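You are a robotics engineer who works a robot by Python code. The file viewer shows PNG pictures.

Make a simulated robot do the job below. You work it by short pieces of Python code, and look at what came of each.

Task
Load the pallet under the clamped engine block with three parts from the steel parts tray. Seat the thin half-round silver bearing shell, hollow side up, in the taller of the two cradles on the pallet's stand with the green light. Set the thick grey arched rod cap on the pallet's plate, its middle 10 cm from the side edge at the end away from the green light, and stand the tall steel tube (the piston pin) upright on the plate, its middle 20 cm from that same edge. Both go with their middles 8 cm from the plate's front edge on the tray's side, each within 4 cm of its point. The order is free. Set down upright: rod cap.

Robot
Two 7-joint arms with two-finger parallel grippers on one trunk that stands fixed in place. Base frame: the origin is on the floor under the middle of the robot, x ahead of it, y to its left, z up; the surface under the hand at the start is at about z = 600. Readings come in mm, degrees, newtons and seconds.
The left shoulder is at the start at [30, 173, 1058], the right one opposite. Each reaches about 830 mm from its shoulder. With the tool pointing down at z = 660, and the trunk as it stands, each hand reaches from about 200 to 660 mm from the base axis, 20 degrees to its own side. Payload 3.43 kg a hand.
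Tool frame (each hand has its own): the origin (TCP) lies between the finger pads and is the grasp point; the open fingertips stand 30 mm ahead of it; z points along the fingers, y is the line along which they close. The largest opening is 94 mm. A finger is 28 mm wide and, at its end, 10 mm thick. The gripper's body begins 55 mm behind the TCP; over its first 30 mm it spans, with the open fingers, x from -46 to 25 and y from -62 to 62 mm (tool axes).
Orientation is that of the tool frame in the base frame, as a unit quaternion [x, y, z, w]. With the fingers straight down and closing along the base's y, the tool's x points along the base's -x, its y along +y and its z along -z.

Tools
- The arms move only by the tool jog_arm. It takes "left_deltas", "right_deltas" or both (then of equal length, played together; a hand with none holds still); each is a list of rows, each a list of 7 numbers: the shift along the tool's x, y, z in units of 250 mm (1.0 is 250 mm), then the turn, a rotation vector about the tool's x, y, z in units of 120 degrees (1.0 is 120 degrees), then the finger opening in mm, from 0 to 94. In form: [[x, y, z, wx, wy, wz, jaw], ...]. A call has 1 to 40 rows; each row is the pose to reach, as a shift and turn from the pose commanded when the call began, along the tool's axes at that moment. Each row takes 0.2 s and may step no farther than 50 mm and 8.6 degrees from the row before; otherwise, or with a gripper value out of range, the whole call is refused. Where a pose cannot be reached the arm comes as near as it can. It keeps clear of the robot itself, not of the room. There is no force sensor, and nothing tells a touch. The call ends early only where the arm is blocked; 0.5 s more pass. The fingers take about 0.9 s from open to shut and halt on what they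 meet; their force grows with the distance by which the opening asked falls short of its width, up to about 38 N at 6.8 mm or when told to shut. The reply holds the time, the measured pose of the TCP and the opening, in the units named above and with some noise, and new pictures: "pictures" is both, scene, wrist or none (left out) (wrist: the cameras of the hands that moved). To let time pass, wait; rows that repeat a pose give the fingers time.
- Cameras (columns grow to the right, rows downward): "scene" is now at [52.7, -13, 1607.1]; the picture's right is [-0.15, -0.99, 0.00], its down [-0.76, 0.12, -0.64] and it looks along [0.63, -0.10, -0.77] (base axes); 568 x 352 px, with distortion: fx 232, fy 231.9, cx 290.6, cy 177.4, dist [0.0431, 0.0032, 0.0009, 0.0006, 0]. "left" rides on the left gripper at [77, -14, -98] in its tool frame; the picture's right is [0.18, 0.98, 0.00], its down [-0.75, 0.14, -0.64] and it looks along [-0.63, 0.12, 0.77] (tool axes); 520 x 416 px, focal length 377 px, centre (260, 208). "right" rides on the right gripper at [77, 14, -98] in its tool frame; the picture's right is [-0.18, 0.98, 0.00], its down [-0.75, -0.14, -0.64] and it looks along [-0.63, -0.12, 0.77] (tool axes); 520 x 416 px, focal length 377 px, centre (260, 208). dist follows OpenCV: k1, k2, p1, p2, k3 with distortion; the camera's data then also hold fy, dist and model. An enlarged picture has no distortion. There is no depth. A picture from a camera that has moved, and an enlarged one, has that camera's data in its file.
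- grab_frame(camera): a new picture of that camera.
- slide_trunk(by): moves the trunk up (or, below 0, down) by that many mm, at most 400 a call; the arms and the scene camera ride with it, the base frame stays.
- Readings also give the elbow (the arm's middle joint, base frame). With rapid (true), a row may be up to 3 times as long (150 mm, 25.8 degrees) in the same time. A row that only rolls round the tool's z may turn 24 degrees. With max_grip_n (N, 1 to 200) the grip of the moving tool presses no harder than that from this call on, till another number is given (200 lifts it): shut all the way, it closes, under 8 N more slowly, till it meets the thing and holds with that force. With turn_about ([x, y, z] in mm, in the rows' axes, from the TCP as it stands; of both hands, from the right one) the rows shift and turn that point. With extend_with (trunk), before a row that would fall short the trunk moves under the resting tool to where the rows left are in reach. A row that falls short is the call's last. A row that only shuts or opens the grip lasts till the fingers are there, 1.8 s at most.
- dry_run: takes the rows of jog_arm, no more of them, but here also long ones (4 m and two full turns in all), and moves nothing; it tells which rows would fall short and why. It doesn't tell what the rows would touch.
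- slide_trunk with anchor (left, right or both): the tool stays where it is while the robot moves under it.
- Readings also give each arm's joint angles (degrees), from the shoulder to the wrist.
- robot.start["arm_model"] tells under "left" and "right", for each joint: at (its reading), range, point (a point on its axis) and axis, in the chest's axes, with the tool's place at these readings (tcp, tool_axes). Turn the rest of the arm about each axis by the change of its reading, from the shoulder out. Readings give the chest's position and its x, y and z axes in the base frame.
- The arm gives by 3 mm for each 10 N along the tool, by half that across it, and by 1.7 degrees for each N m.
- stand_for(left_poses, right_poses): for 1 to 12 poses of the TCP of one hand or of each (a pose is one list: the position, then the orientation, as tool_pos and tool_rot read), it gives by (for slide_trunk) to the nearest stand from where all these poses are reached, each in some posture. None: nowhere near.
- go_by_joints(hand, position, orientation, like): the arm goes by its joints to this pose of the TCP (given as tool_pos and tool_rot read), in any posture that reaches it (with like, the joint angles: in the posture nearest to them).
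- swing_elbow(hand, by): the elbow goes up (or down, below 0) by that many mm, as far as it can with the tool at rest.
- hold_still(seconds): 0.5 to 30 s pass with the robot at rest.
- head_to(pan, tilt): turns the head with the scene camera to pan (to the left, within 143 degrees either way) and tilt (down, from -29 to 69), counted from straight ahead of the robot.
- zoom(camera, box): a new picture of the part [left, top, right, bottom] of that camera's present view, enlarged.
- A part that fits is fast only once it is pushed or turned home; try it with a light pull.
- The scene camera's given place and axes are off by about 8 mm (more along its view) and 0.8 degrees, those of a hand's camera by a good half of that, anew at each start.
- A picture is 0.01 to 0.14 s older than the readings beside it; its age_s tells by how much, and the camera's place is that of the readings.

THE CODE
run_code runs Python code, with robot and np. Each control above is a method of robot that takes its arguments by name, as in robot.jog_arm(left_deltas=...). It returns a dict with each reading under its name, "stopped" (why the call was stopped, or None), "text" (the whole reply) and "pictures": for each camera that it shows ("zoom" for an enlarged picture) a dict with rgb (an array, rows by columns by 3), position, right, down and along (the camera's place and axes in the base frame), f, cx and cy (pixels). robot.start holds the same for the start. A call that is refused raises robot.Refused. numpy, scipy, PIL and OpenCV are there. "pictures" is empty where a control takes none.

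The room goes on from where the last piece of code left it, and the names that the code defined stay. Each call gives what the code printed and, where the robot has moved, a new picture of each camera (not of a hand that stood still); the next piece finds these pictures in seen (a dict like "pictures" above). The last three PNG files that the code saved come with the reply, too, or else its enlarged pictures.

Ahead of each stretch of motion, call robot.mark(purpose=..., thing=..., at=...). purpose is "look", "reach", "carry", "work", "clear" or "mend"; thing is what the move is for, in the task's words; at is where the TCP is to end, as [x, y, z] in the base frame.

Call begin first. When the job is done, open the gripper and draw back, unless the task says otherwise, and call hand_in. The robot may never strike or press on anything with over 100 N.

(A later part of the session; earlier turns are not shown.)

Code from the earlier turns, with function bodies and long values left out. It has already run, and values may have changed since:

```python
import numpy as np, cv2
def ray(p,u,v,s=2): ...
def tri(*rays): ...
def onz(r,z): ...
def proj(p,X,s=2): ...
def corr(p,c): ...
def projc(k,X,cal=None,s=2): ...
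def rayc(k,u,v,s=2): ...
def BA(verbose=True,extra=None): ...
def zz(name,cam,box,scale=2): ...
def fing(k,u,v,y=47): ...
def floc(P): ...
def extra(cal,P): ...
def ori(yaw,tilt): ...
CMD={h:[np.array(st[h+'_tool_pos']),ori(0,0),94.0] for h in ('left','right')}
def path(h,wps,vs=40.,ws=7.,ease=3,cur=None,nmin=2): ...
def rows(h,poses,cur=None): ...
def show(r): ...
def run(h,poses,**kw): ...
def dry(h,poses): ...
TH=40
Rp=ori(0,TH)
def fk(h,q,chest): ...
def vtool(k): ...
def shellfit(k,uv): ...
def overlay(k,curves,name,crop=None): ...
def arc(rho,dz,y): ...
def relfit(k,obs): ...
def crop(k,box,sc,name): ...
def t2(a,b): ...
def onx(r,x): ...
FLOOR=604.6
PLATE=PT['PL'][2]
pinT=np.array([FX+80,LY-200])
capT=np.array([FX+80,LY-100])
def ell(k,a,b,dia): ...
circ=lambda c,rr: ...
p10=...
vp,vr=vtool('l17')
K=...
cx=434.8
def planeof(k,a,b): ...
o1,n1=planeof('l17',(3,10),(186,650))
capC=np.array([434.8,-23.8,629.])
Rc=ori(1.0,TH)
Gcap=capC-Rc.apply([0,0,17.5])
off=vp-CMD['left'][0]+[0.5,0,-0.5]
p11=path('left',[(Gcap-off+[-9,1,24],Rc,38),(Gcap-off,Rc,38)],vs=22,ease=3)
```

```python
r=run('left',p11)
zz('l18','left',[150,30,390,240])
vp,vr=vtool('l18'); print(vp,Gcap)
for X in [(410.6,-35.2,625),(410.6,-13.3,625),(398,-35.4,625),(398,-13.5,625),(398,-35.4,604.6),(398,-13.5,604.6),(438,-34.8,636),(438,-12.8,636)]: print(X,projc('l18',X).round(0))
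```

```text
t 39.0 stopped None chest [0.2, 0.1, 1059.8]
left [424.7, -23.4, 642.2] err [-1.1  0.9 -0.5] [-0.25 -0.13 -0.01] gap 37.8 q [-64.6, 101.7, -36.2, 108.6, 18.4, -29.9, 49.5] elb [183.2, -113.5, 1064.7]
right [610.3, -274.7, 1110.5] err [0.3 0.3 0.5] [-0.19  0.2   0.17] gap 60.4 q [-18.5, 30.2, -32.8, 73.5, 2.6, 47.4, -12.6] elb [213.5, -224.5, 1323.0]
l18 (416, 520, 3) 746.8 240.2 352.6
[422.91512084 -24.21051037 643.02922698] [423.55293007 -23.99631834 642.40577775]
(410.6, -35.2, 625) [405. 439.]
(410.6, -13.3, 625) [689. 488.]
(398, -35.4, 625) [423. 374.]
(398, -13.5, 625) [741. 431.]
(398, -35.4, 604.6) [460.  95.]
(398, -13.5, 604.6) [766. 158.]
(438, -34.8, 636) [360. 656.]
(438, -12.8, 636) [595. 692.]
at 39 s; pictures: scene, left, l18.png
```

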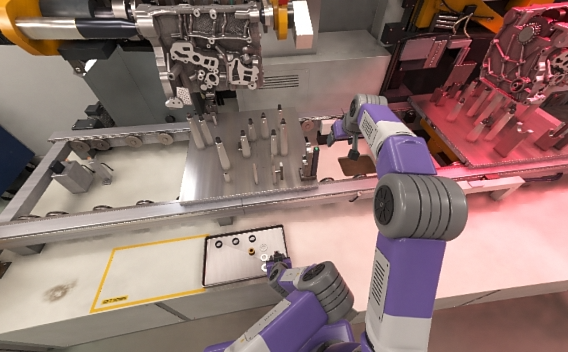

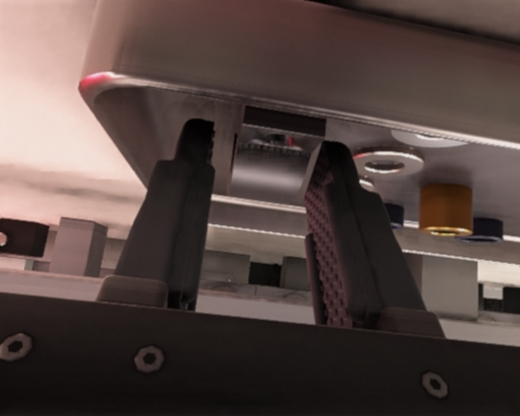

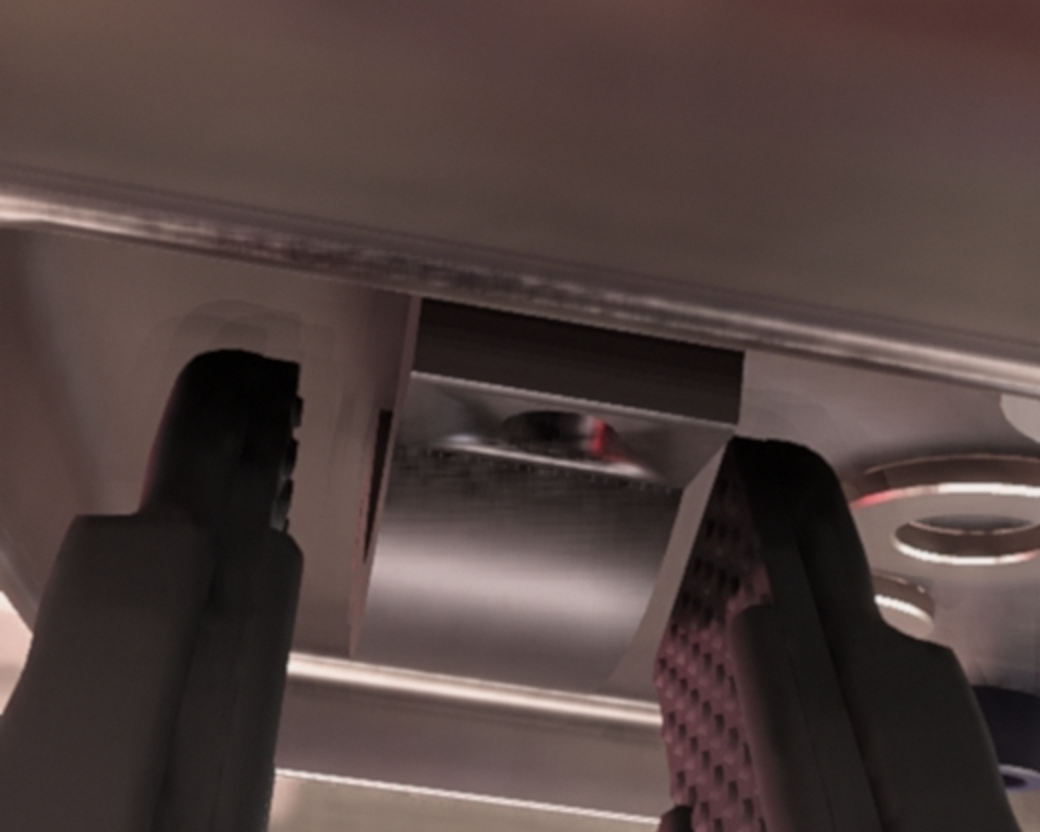

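```python
c=CMD['left'][0].copy(); grip_cap=c.copy()
r=run('left',[[c,Rc,0]])
zz('l19','left',[150,30,390,240])
Tcap=c+np.r_[capT-capC[:2],PLATE-FLOOR]; print(Tcap)
robot.mark(purpose='carry',thing='rod cap',at=[float(v) for v in Tcap])
r=run('left',path('left',[(c+[3,1,45],Rc,0)],vs=22,ease=2))
zz('l20','left',[150,30,390,240])
```

```text
t 39.7 stopped None chest [0.2, 0.1, 1059.8]
left [424.7, -23.5, 642.2] err [-1.1  0.8 -0.5] [-0.21 -0.13  0.1 ] gap 21.9 q [-64.5, 101.7, -36.2, 108.6, 18.4, -29.9, 49.5] elb [183.2, -113.5, 1064.7]
right [610.3, -274.7, 1110.5] err [0.3 0.3 0.5] [-0.19  0.2   0.17] gap 60.4 q [-18.5, 30.2, -32.8, 73.6, 2.6, 47.4, -12.6] elb [213.5, -224.5, 1323.0]
l19 (416, 520, 3) 746.8 240.2 352.6
[743.63688044 254.22236212 836.23752393]
t 40.8 stopped None chest [0.3, 0.2, 1059.8]
left [428.1, -22.9, 686.9] err [-0.7  0.4 -0.8] [-0.21 -0.13  0.1 ] gap 21.9 q [-65.4, 93.9, -37.2, 114.5, 15.4, -29.2, 48.2] elb [182.1, -109.7, 1108.8]
right [610.4, -274.6, 1110.5] err [0.4 0.4 0.5] [-0.19  0.2   0.17] gap 60.4 q [-18.5, 30.2, -32.8, 73.6, 2.6, 47.4, -12.6] elb [213.5, -224.5, 1323.0]
l20 (416, 520, 3) 746.8 240.2 352.6
at 41 s; pictures: scene, left, l19.png, l20.png
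```

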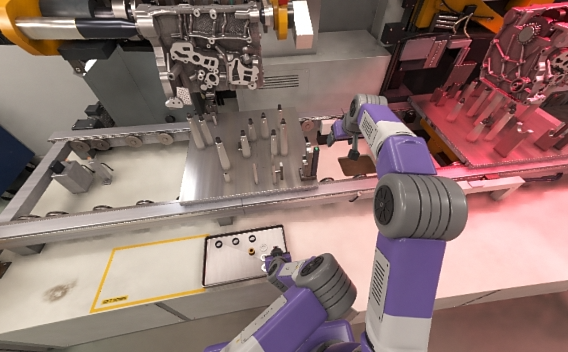

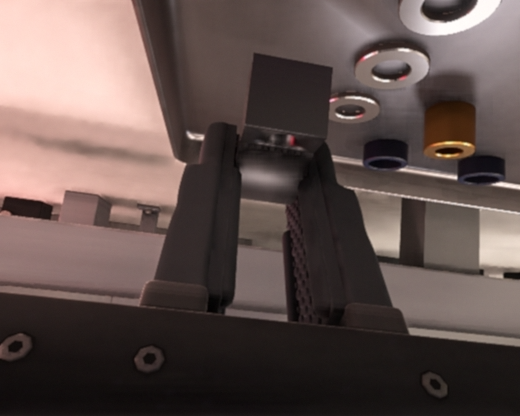

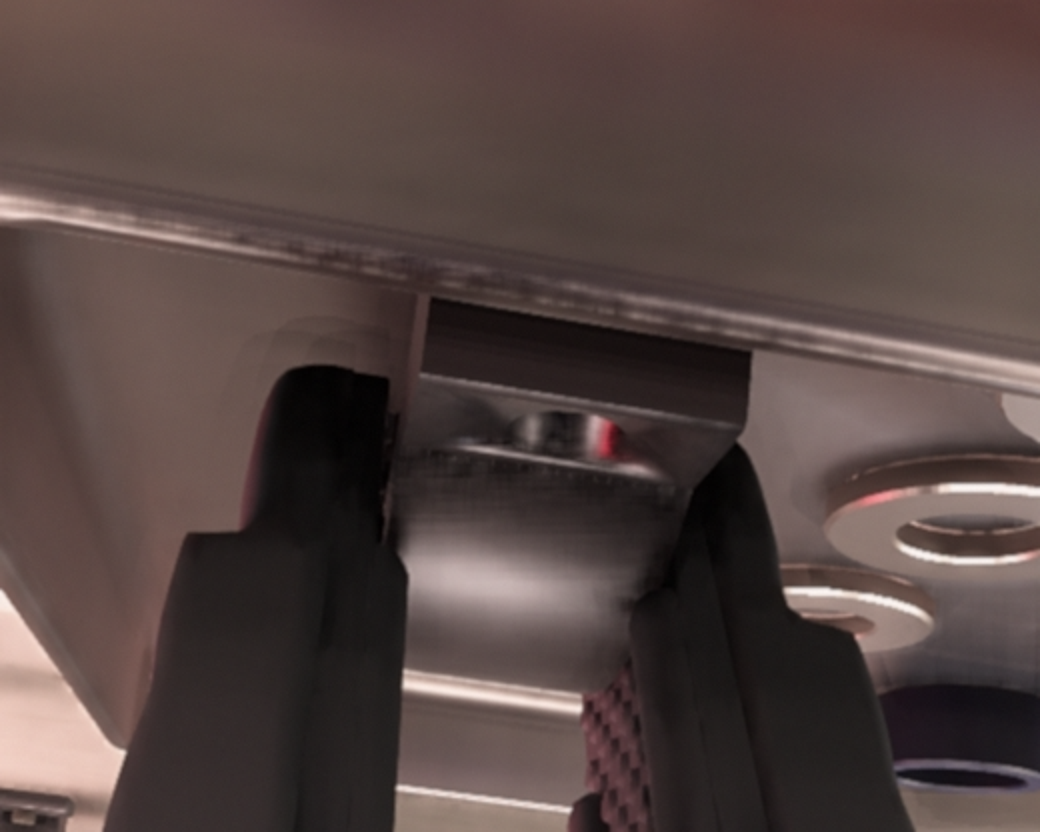

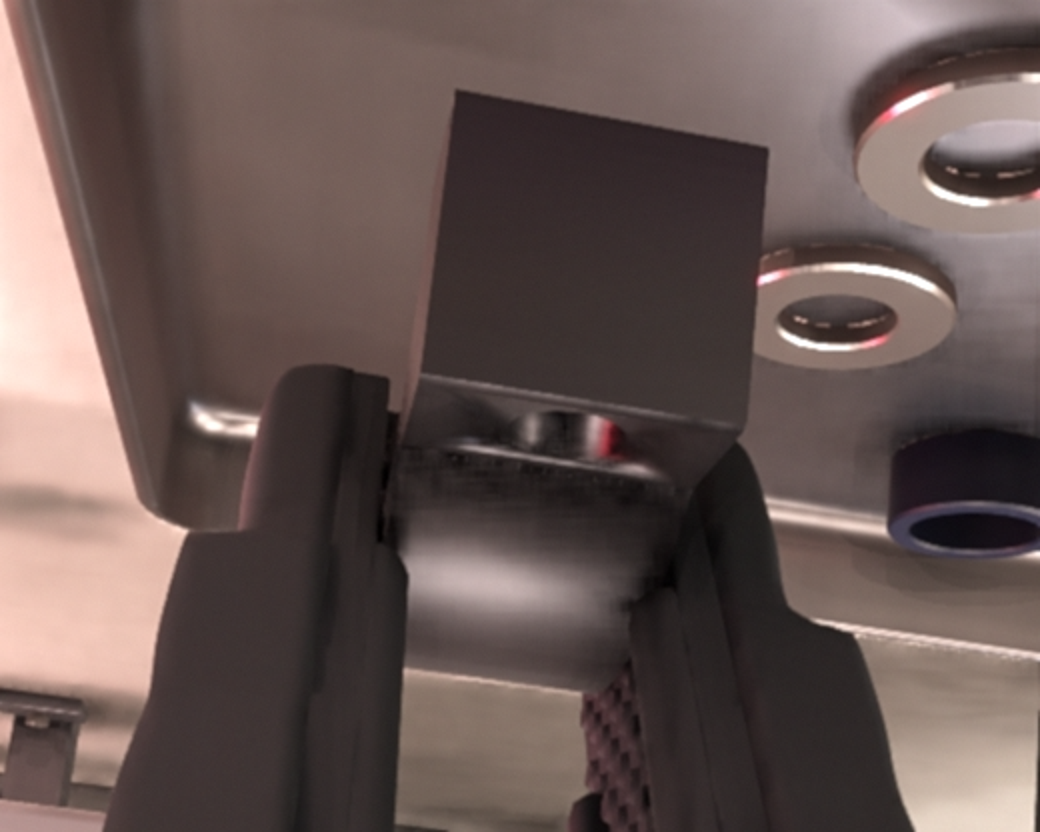

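```python
Tcap=grip_cap+np.r_[capT-capC[:2],194.3]
p12=path('left',[(np.array([472,50,808.]),Rc,0),(np.array([585,188,872.]),Rp,0),(Tcap+[-38,-3,32],Rp,0),(Tcap+[0,0,9],Rp,0)],vs=36,ease=3)
for p in p12: print(p[0].round(0),end=' ')
dry('left',p12)
```

```text
[431. -19. 699.] [436.  -9. 723.] [445.   7. 754.] [456.  26. 782.] [471.  48. 806.] [488.  74. 825.] [506. 100. 841.] [526. 127. 855.] [548. 153. 865.] [573. 178. 871.] [602. 201. 872.] [631. 221. 872.] [663. 238. 871.] [697. 250. 869.] [722. 253. 862.] [737. 254. 852.] [744. 254. 846.] 17 every row is in reach
at 41 s; pictures: scene
```

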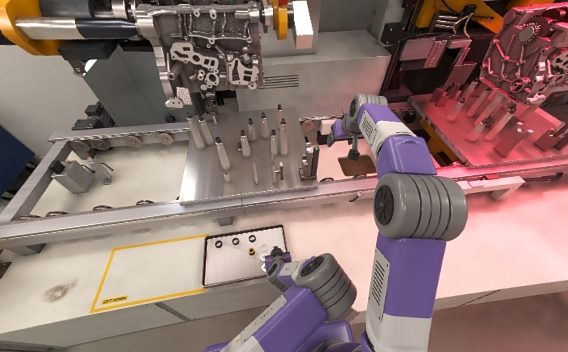

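```python
robot.mark(purpose='carry',thing='rod cap',at=[float(v) for v in Tcap])
r=run('left',p12)
zz('l21','left',[150,30,390,240])
zz('s22','scene',[178,160,238,205])
print(vtool('l19')[0],vtool('l21')[0],vtool('l21')[0]-vtool('l19')[0])
```

```text
t 44.7 stopped None chest [1.5, 0.6, 1056.2]
left [744.4, 256.4, 842.1] err [ 0.8  2.2 -3.9] [-0.22 -0.13  0.08] gap 21.9 q [14.6, 68.4, 12.8, 51.1, -48.8, 23.1, 17.2] elb [336.5, 271.0, 1112.7]
right [610.3, -274.8, 1110.6] err [0.3 0.2 0.6] [-0.19  0.2   0.17] gap 60.4 q [-18.6, 30.1, -32.9, 73.2, 2.6, 47.8, -12.5] elb [212.0, -226.3, 1319.4]
l21 (416, 520, 3) 746.8 240.2 352.6
s22 (351, 568, 3) 1812.7 924.4 135.8
[423.00353069 -24.33269248 643.05743817] [739.54650775 255.9713997  844.85773769] [316.54297706 280.30409218 201.80029952]
at 45 s; pictures: scene, left, l21.png, s22.png
```

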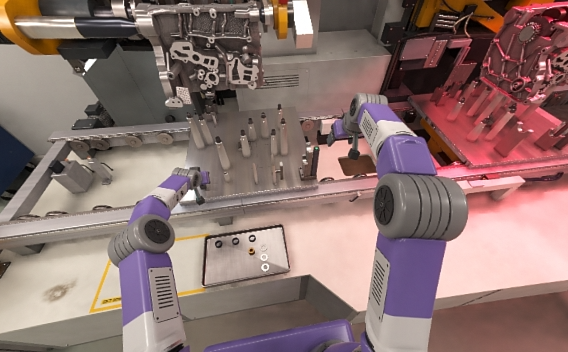

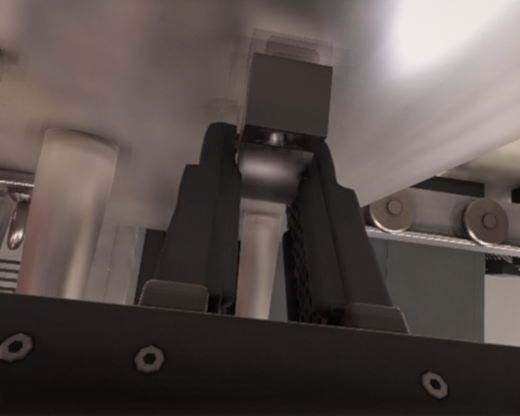

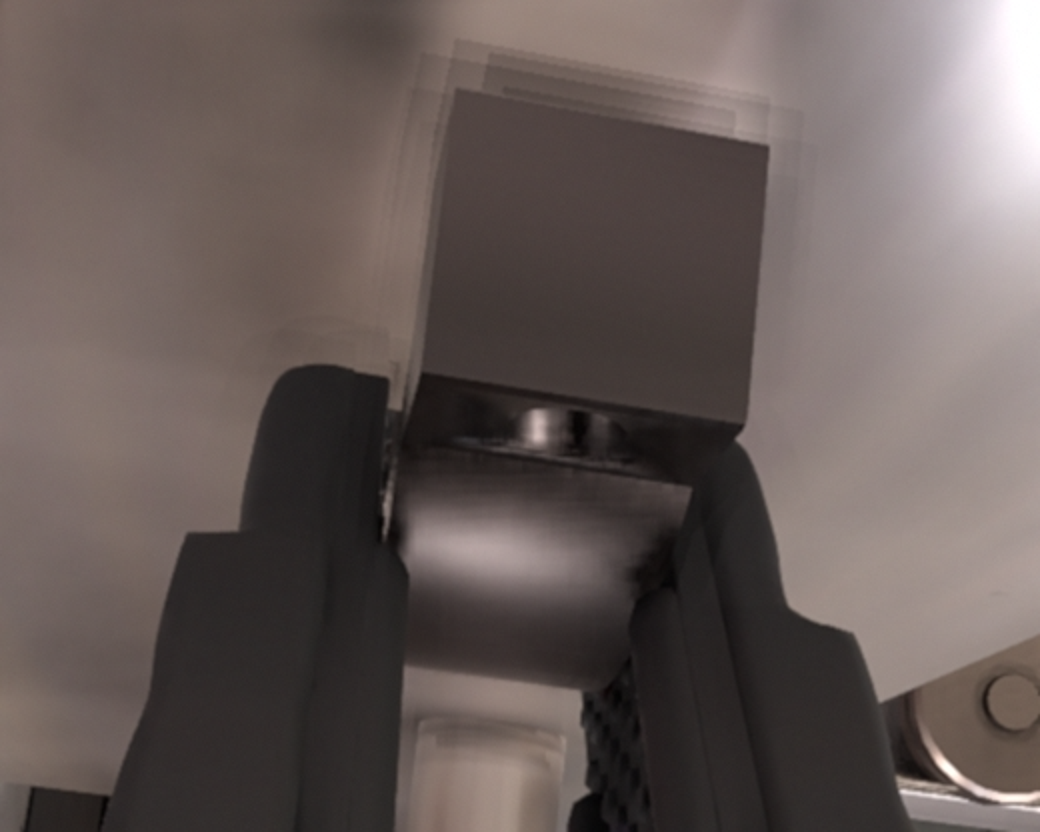

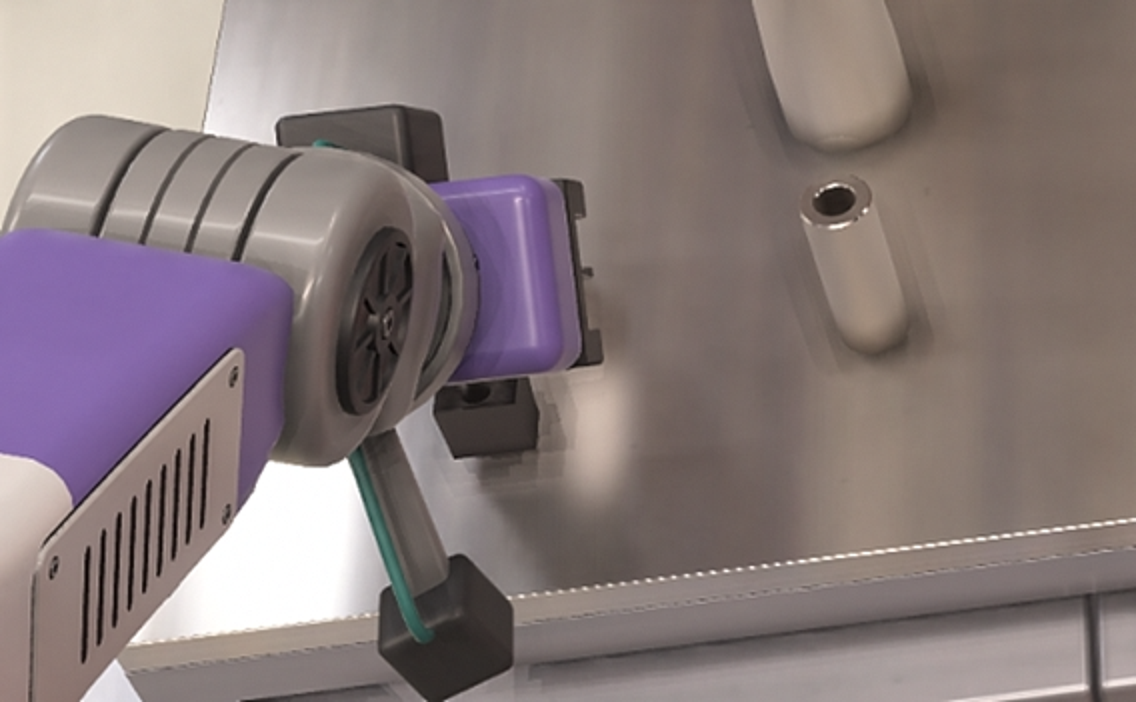

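```python
c=CMD['left'][0].copy()
r=run('left',path('left',[(c+[0.5,-1,-7.8],Rp,0)],vs=4,ease=1))
zz('l22','left',[150,30,390,240])
print(vtool('l22')[0]-vtool('l19')[0])
```

```text
t 45.7 stopped None chest [1.4, 0.5, 1056.2]
left [745.3, 253.1, 839.0] err [ 1.2 -0.1  0.8] [-0.11 -0.13  0.04] gap 21.9 q [14.5, 69.4, 12.5, 50.3, -48.8, 22.7, 17.3] elb [335.6, 267.6, 1109.0]
right [610.1, -274.8, 1110.6] err [0.1 0.2 0.6] [-0.19  0.2   0.17] gap 60.4 q [-18.6, 30.1, -32.9, 73.3, 2.6, 47.8, -12.5] elb [212.0, -226.3, 1319.4]
l22 (416, 520, 3) 746.8 240.2 352.6
[319.27096832 278.87510199 196.25934182]
at 46 s; pictures: scene, left, l22.png
```

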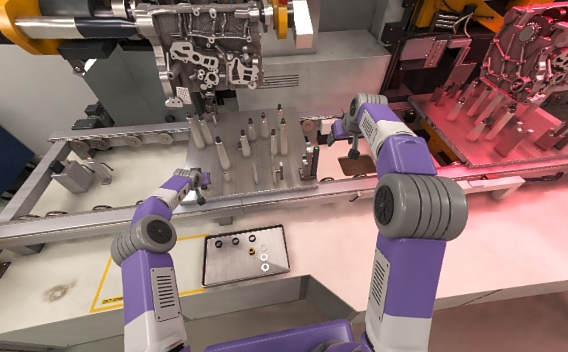

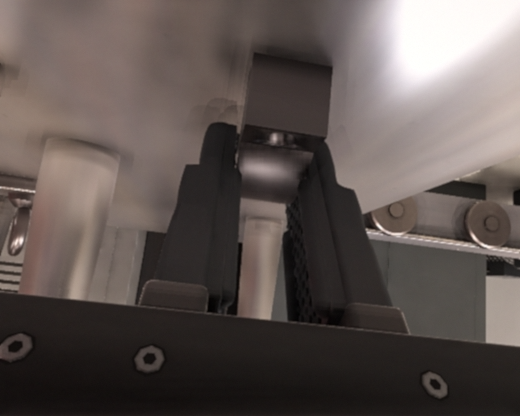

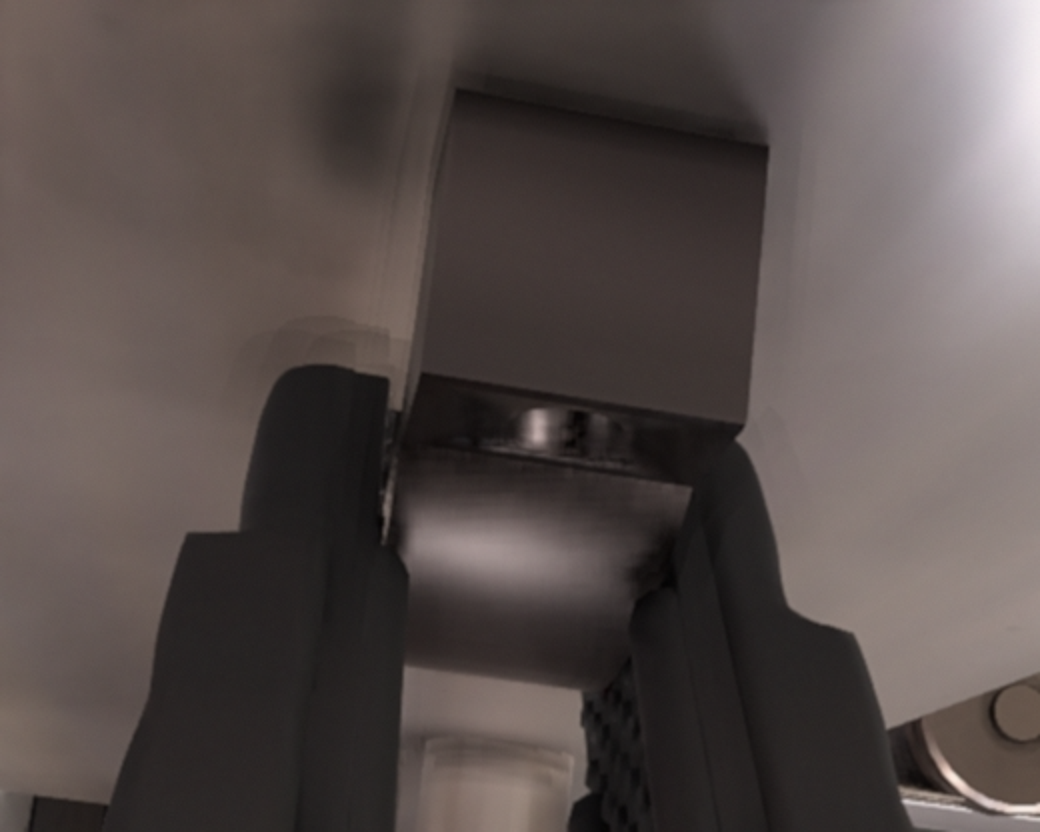

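```python
c=CMD['left'][0].copy()
restL=np.array([585,300,1010.])
robot.mark(purpose='clear',thing='rod cap',at=[float(v) for v in restL])
r=run('left',[[c,Rp,52]])
zz('l23','left',[150,30,390,240])
p13=path('left',[(c+[-16,0,40],Rp,56),(restL,ori(0,30),60)],vs=36)
for p in p13: print(p[0].round(0),end=' ')
dry('left',p13)
```

```text
t 46.4 stopped None chest [1.4, 0.6, 1056.2]
left [743.7, 253.9, 837.2] err [-0.4  0.7 -1. ] [-0.11 -0.13  0.04] gap 51.8 q [14.5, 69.4, 12.3, 50.6, -48.9, 22.4, 17.5] elb [335.6, 267.6, 1109.0]
right [610.2, -274.7, 1110.6] err [0.2 0.3 0.6] [-0.19  0.2   0.17] gap 60.4 q [-18.6, 30.1, -32.9, 73.2, 2.6, 47.8, -12.5] elb [212.0, -226.3, 1319.4]
l23 (416, 520, 3) 746.8 240.2 352.6
[740. 253. 849.] [732. 253. 871.] [715. 254. 899.] [696. 258. 925.] [674. 265. 949.] [651. 273. 970.] [626. 283. 988.] [ 606.  291. 1000.] [ 592.  297. 1007.] [ 585.  300. 1010.] 10 every row is in reach
at 46 s; pictures: scene, left, l23.png
```

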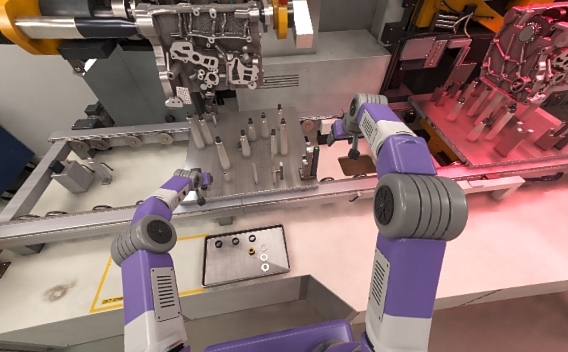

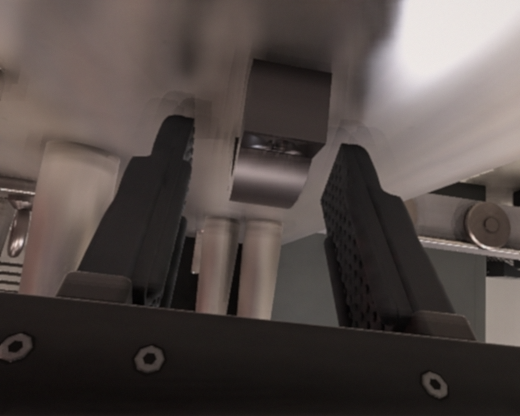

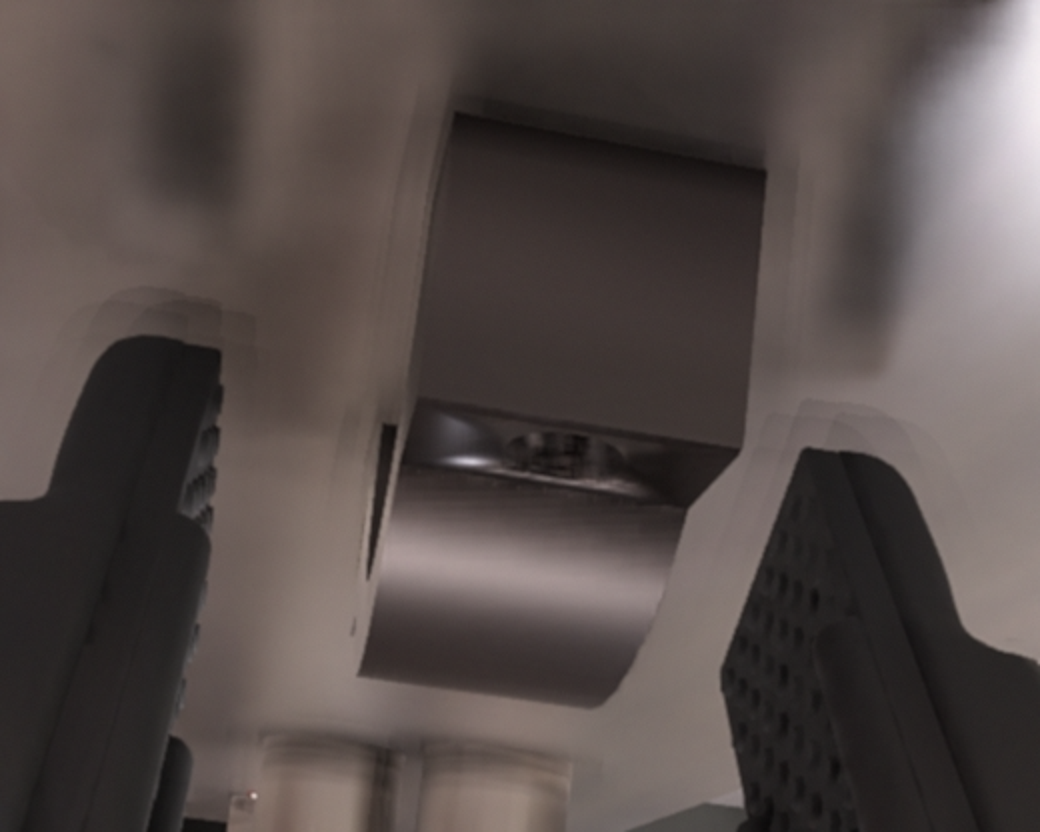

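```python
r=run('left',p13)
zz('s23','scene',[175,155,245,210])
zz('s24','scene',[298,140,320,158])
zz('s25','scene',[195,215,300,295])
```

```text
t 48.9 stopped None chest [1.5, 0.6, 1056.2]
left [585.5, 300.1, 1009.1] err [ 0.5  0.1 -0.9] [-0.25 -0.02 -0.05] gap 59.8 q [21.0, 27.7, 16.3, 90.7, -38.0, 34.0, 12.5] elb [202.1, 317.8, 1290.8]
right [610.4, -274.7, 1110.5] err [0.4 0.3 0.5] [-0.19  0.2   0.17] gap 60.4 q [-18.6, 30.1, -32.9, 73.2, 2.6, 47.8, -12.5] elb [212.0, -226.3, 1319.4]
s23 (351, 568, 3) 1483.6 795.3 143.0
s24 (351, 568, 3) 3743.9 -12.2 633.6
s25 (351, 568, 3) 1031.7 473.8 -165.8
at 49 s; pictures: scene, left, s23.png, s24.png, s25.png
```

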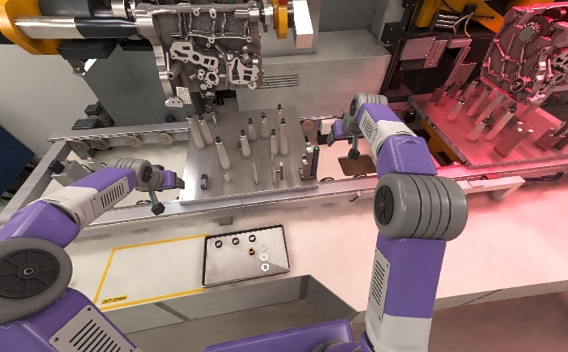

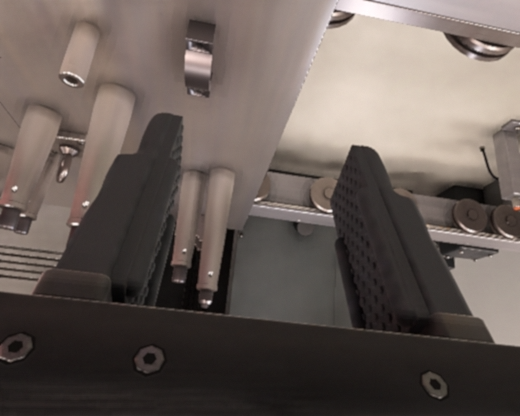

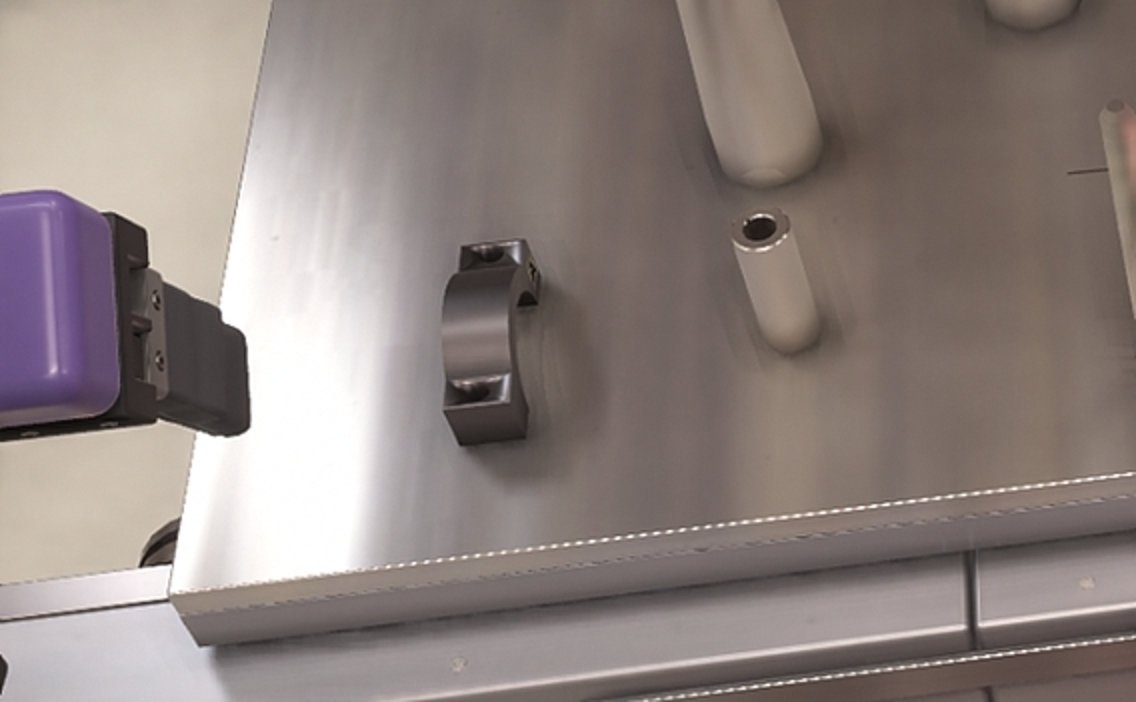

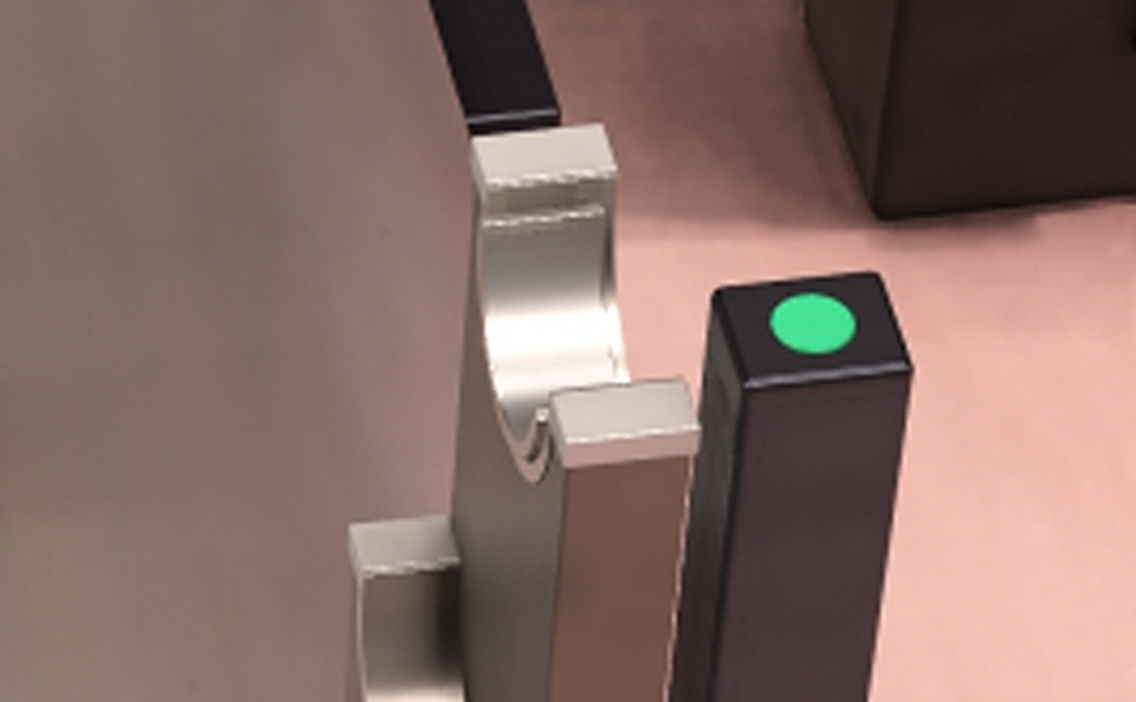

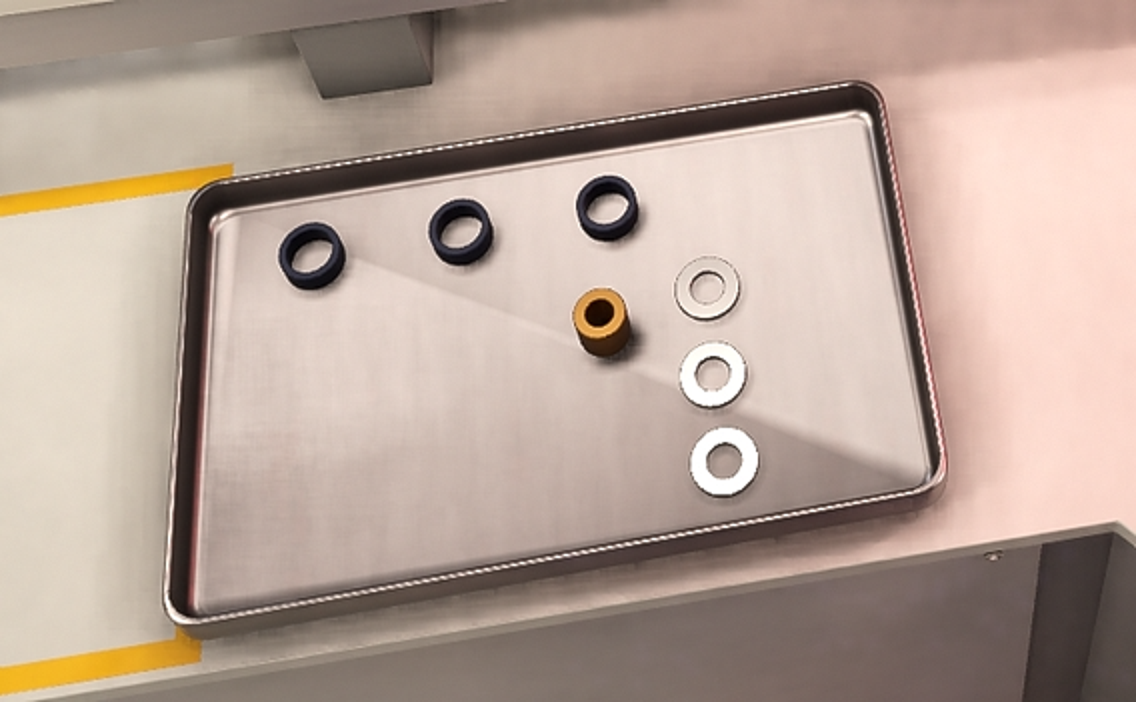

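```python
cn=onz(rayc('s23',169,595),PLATE); fe=onz(rayc('s23',1130,475),PLATE)
capm=np.mean([onz(rayc('s23',u,v),PLATE+20.4) for u,v in [(461,246),(526,238),(443,408),(511,401)]],0)
pinm=onz(rayc('s23',760,229),PLATE+55.6)
print(cn,fe)
for n,p in (('cap',capm),('pin',pinm)): print(n,'from side',round(cn[1]-p[1],1),'from front',round(p[0]-(cn[0]+fe[0])/2,1))
```

```text
[672.9 355.1 798.2] [672.7  40.4 798.2]
cap from side 100.4 from front 85.2
pin from side 201.0 from front 81.1
at 49 s; pictures: none, as the robot has not moved
```

Request:
hand_in()

```text
Handed in.
```

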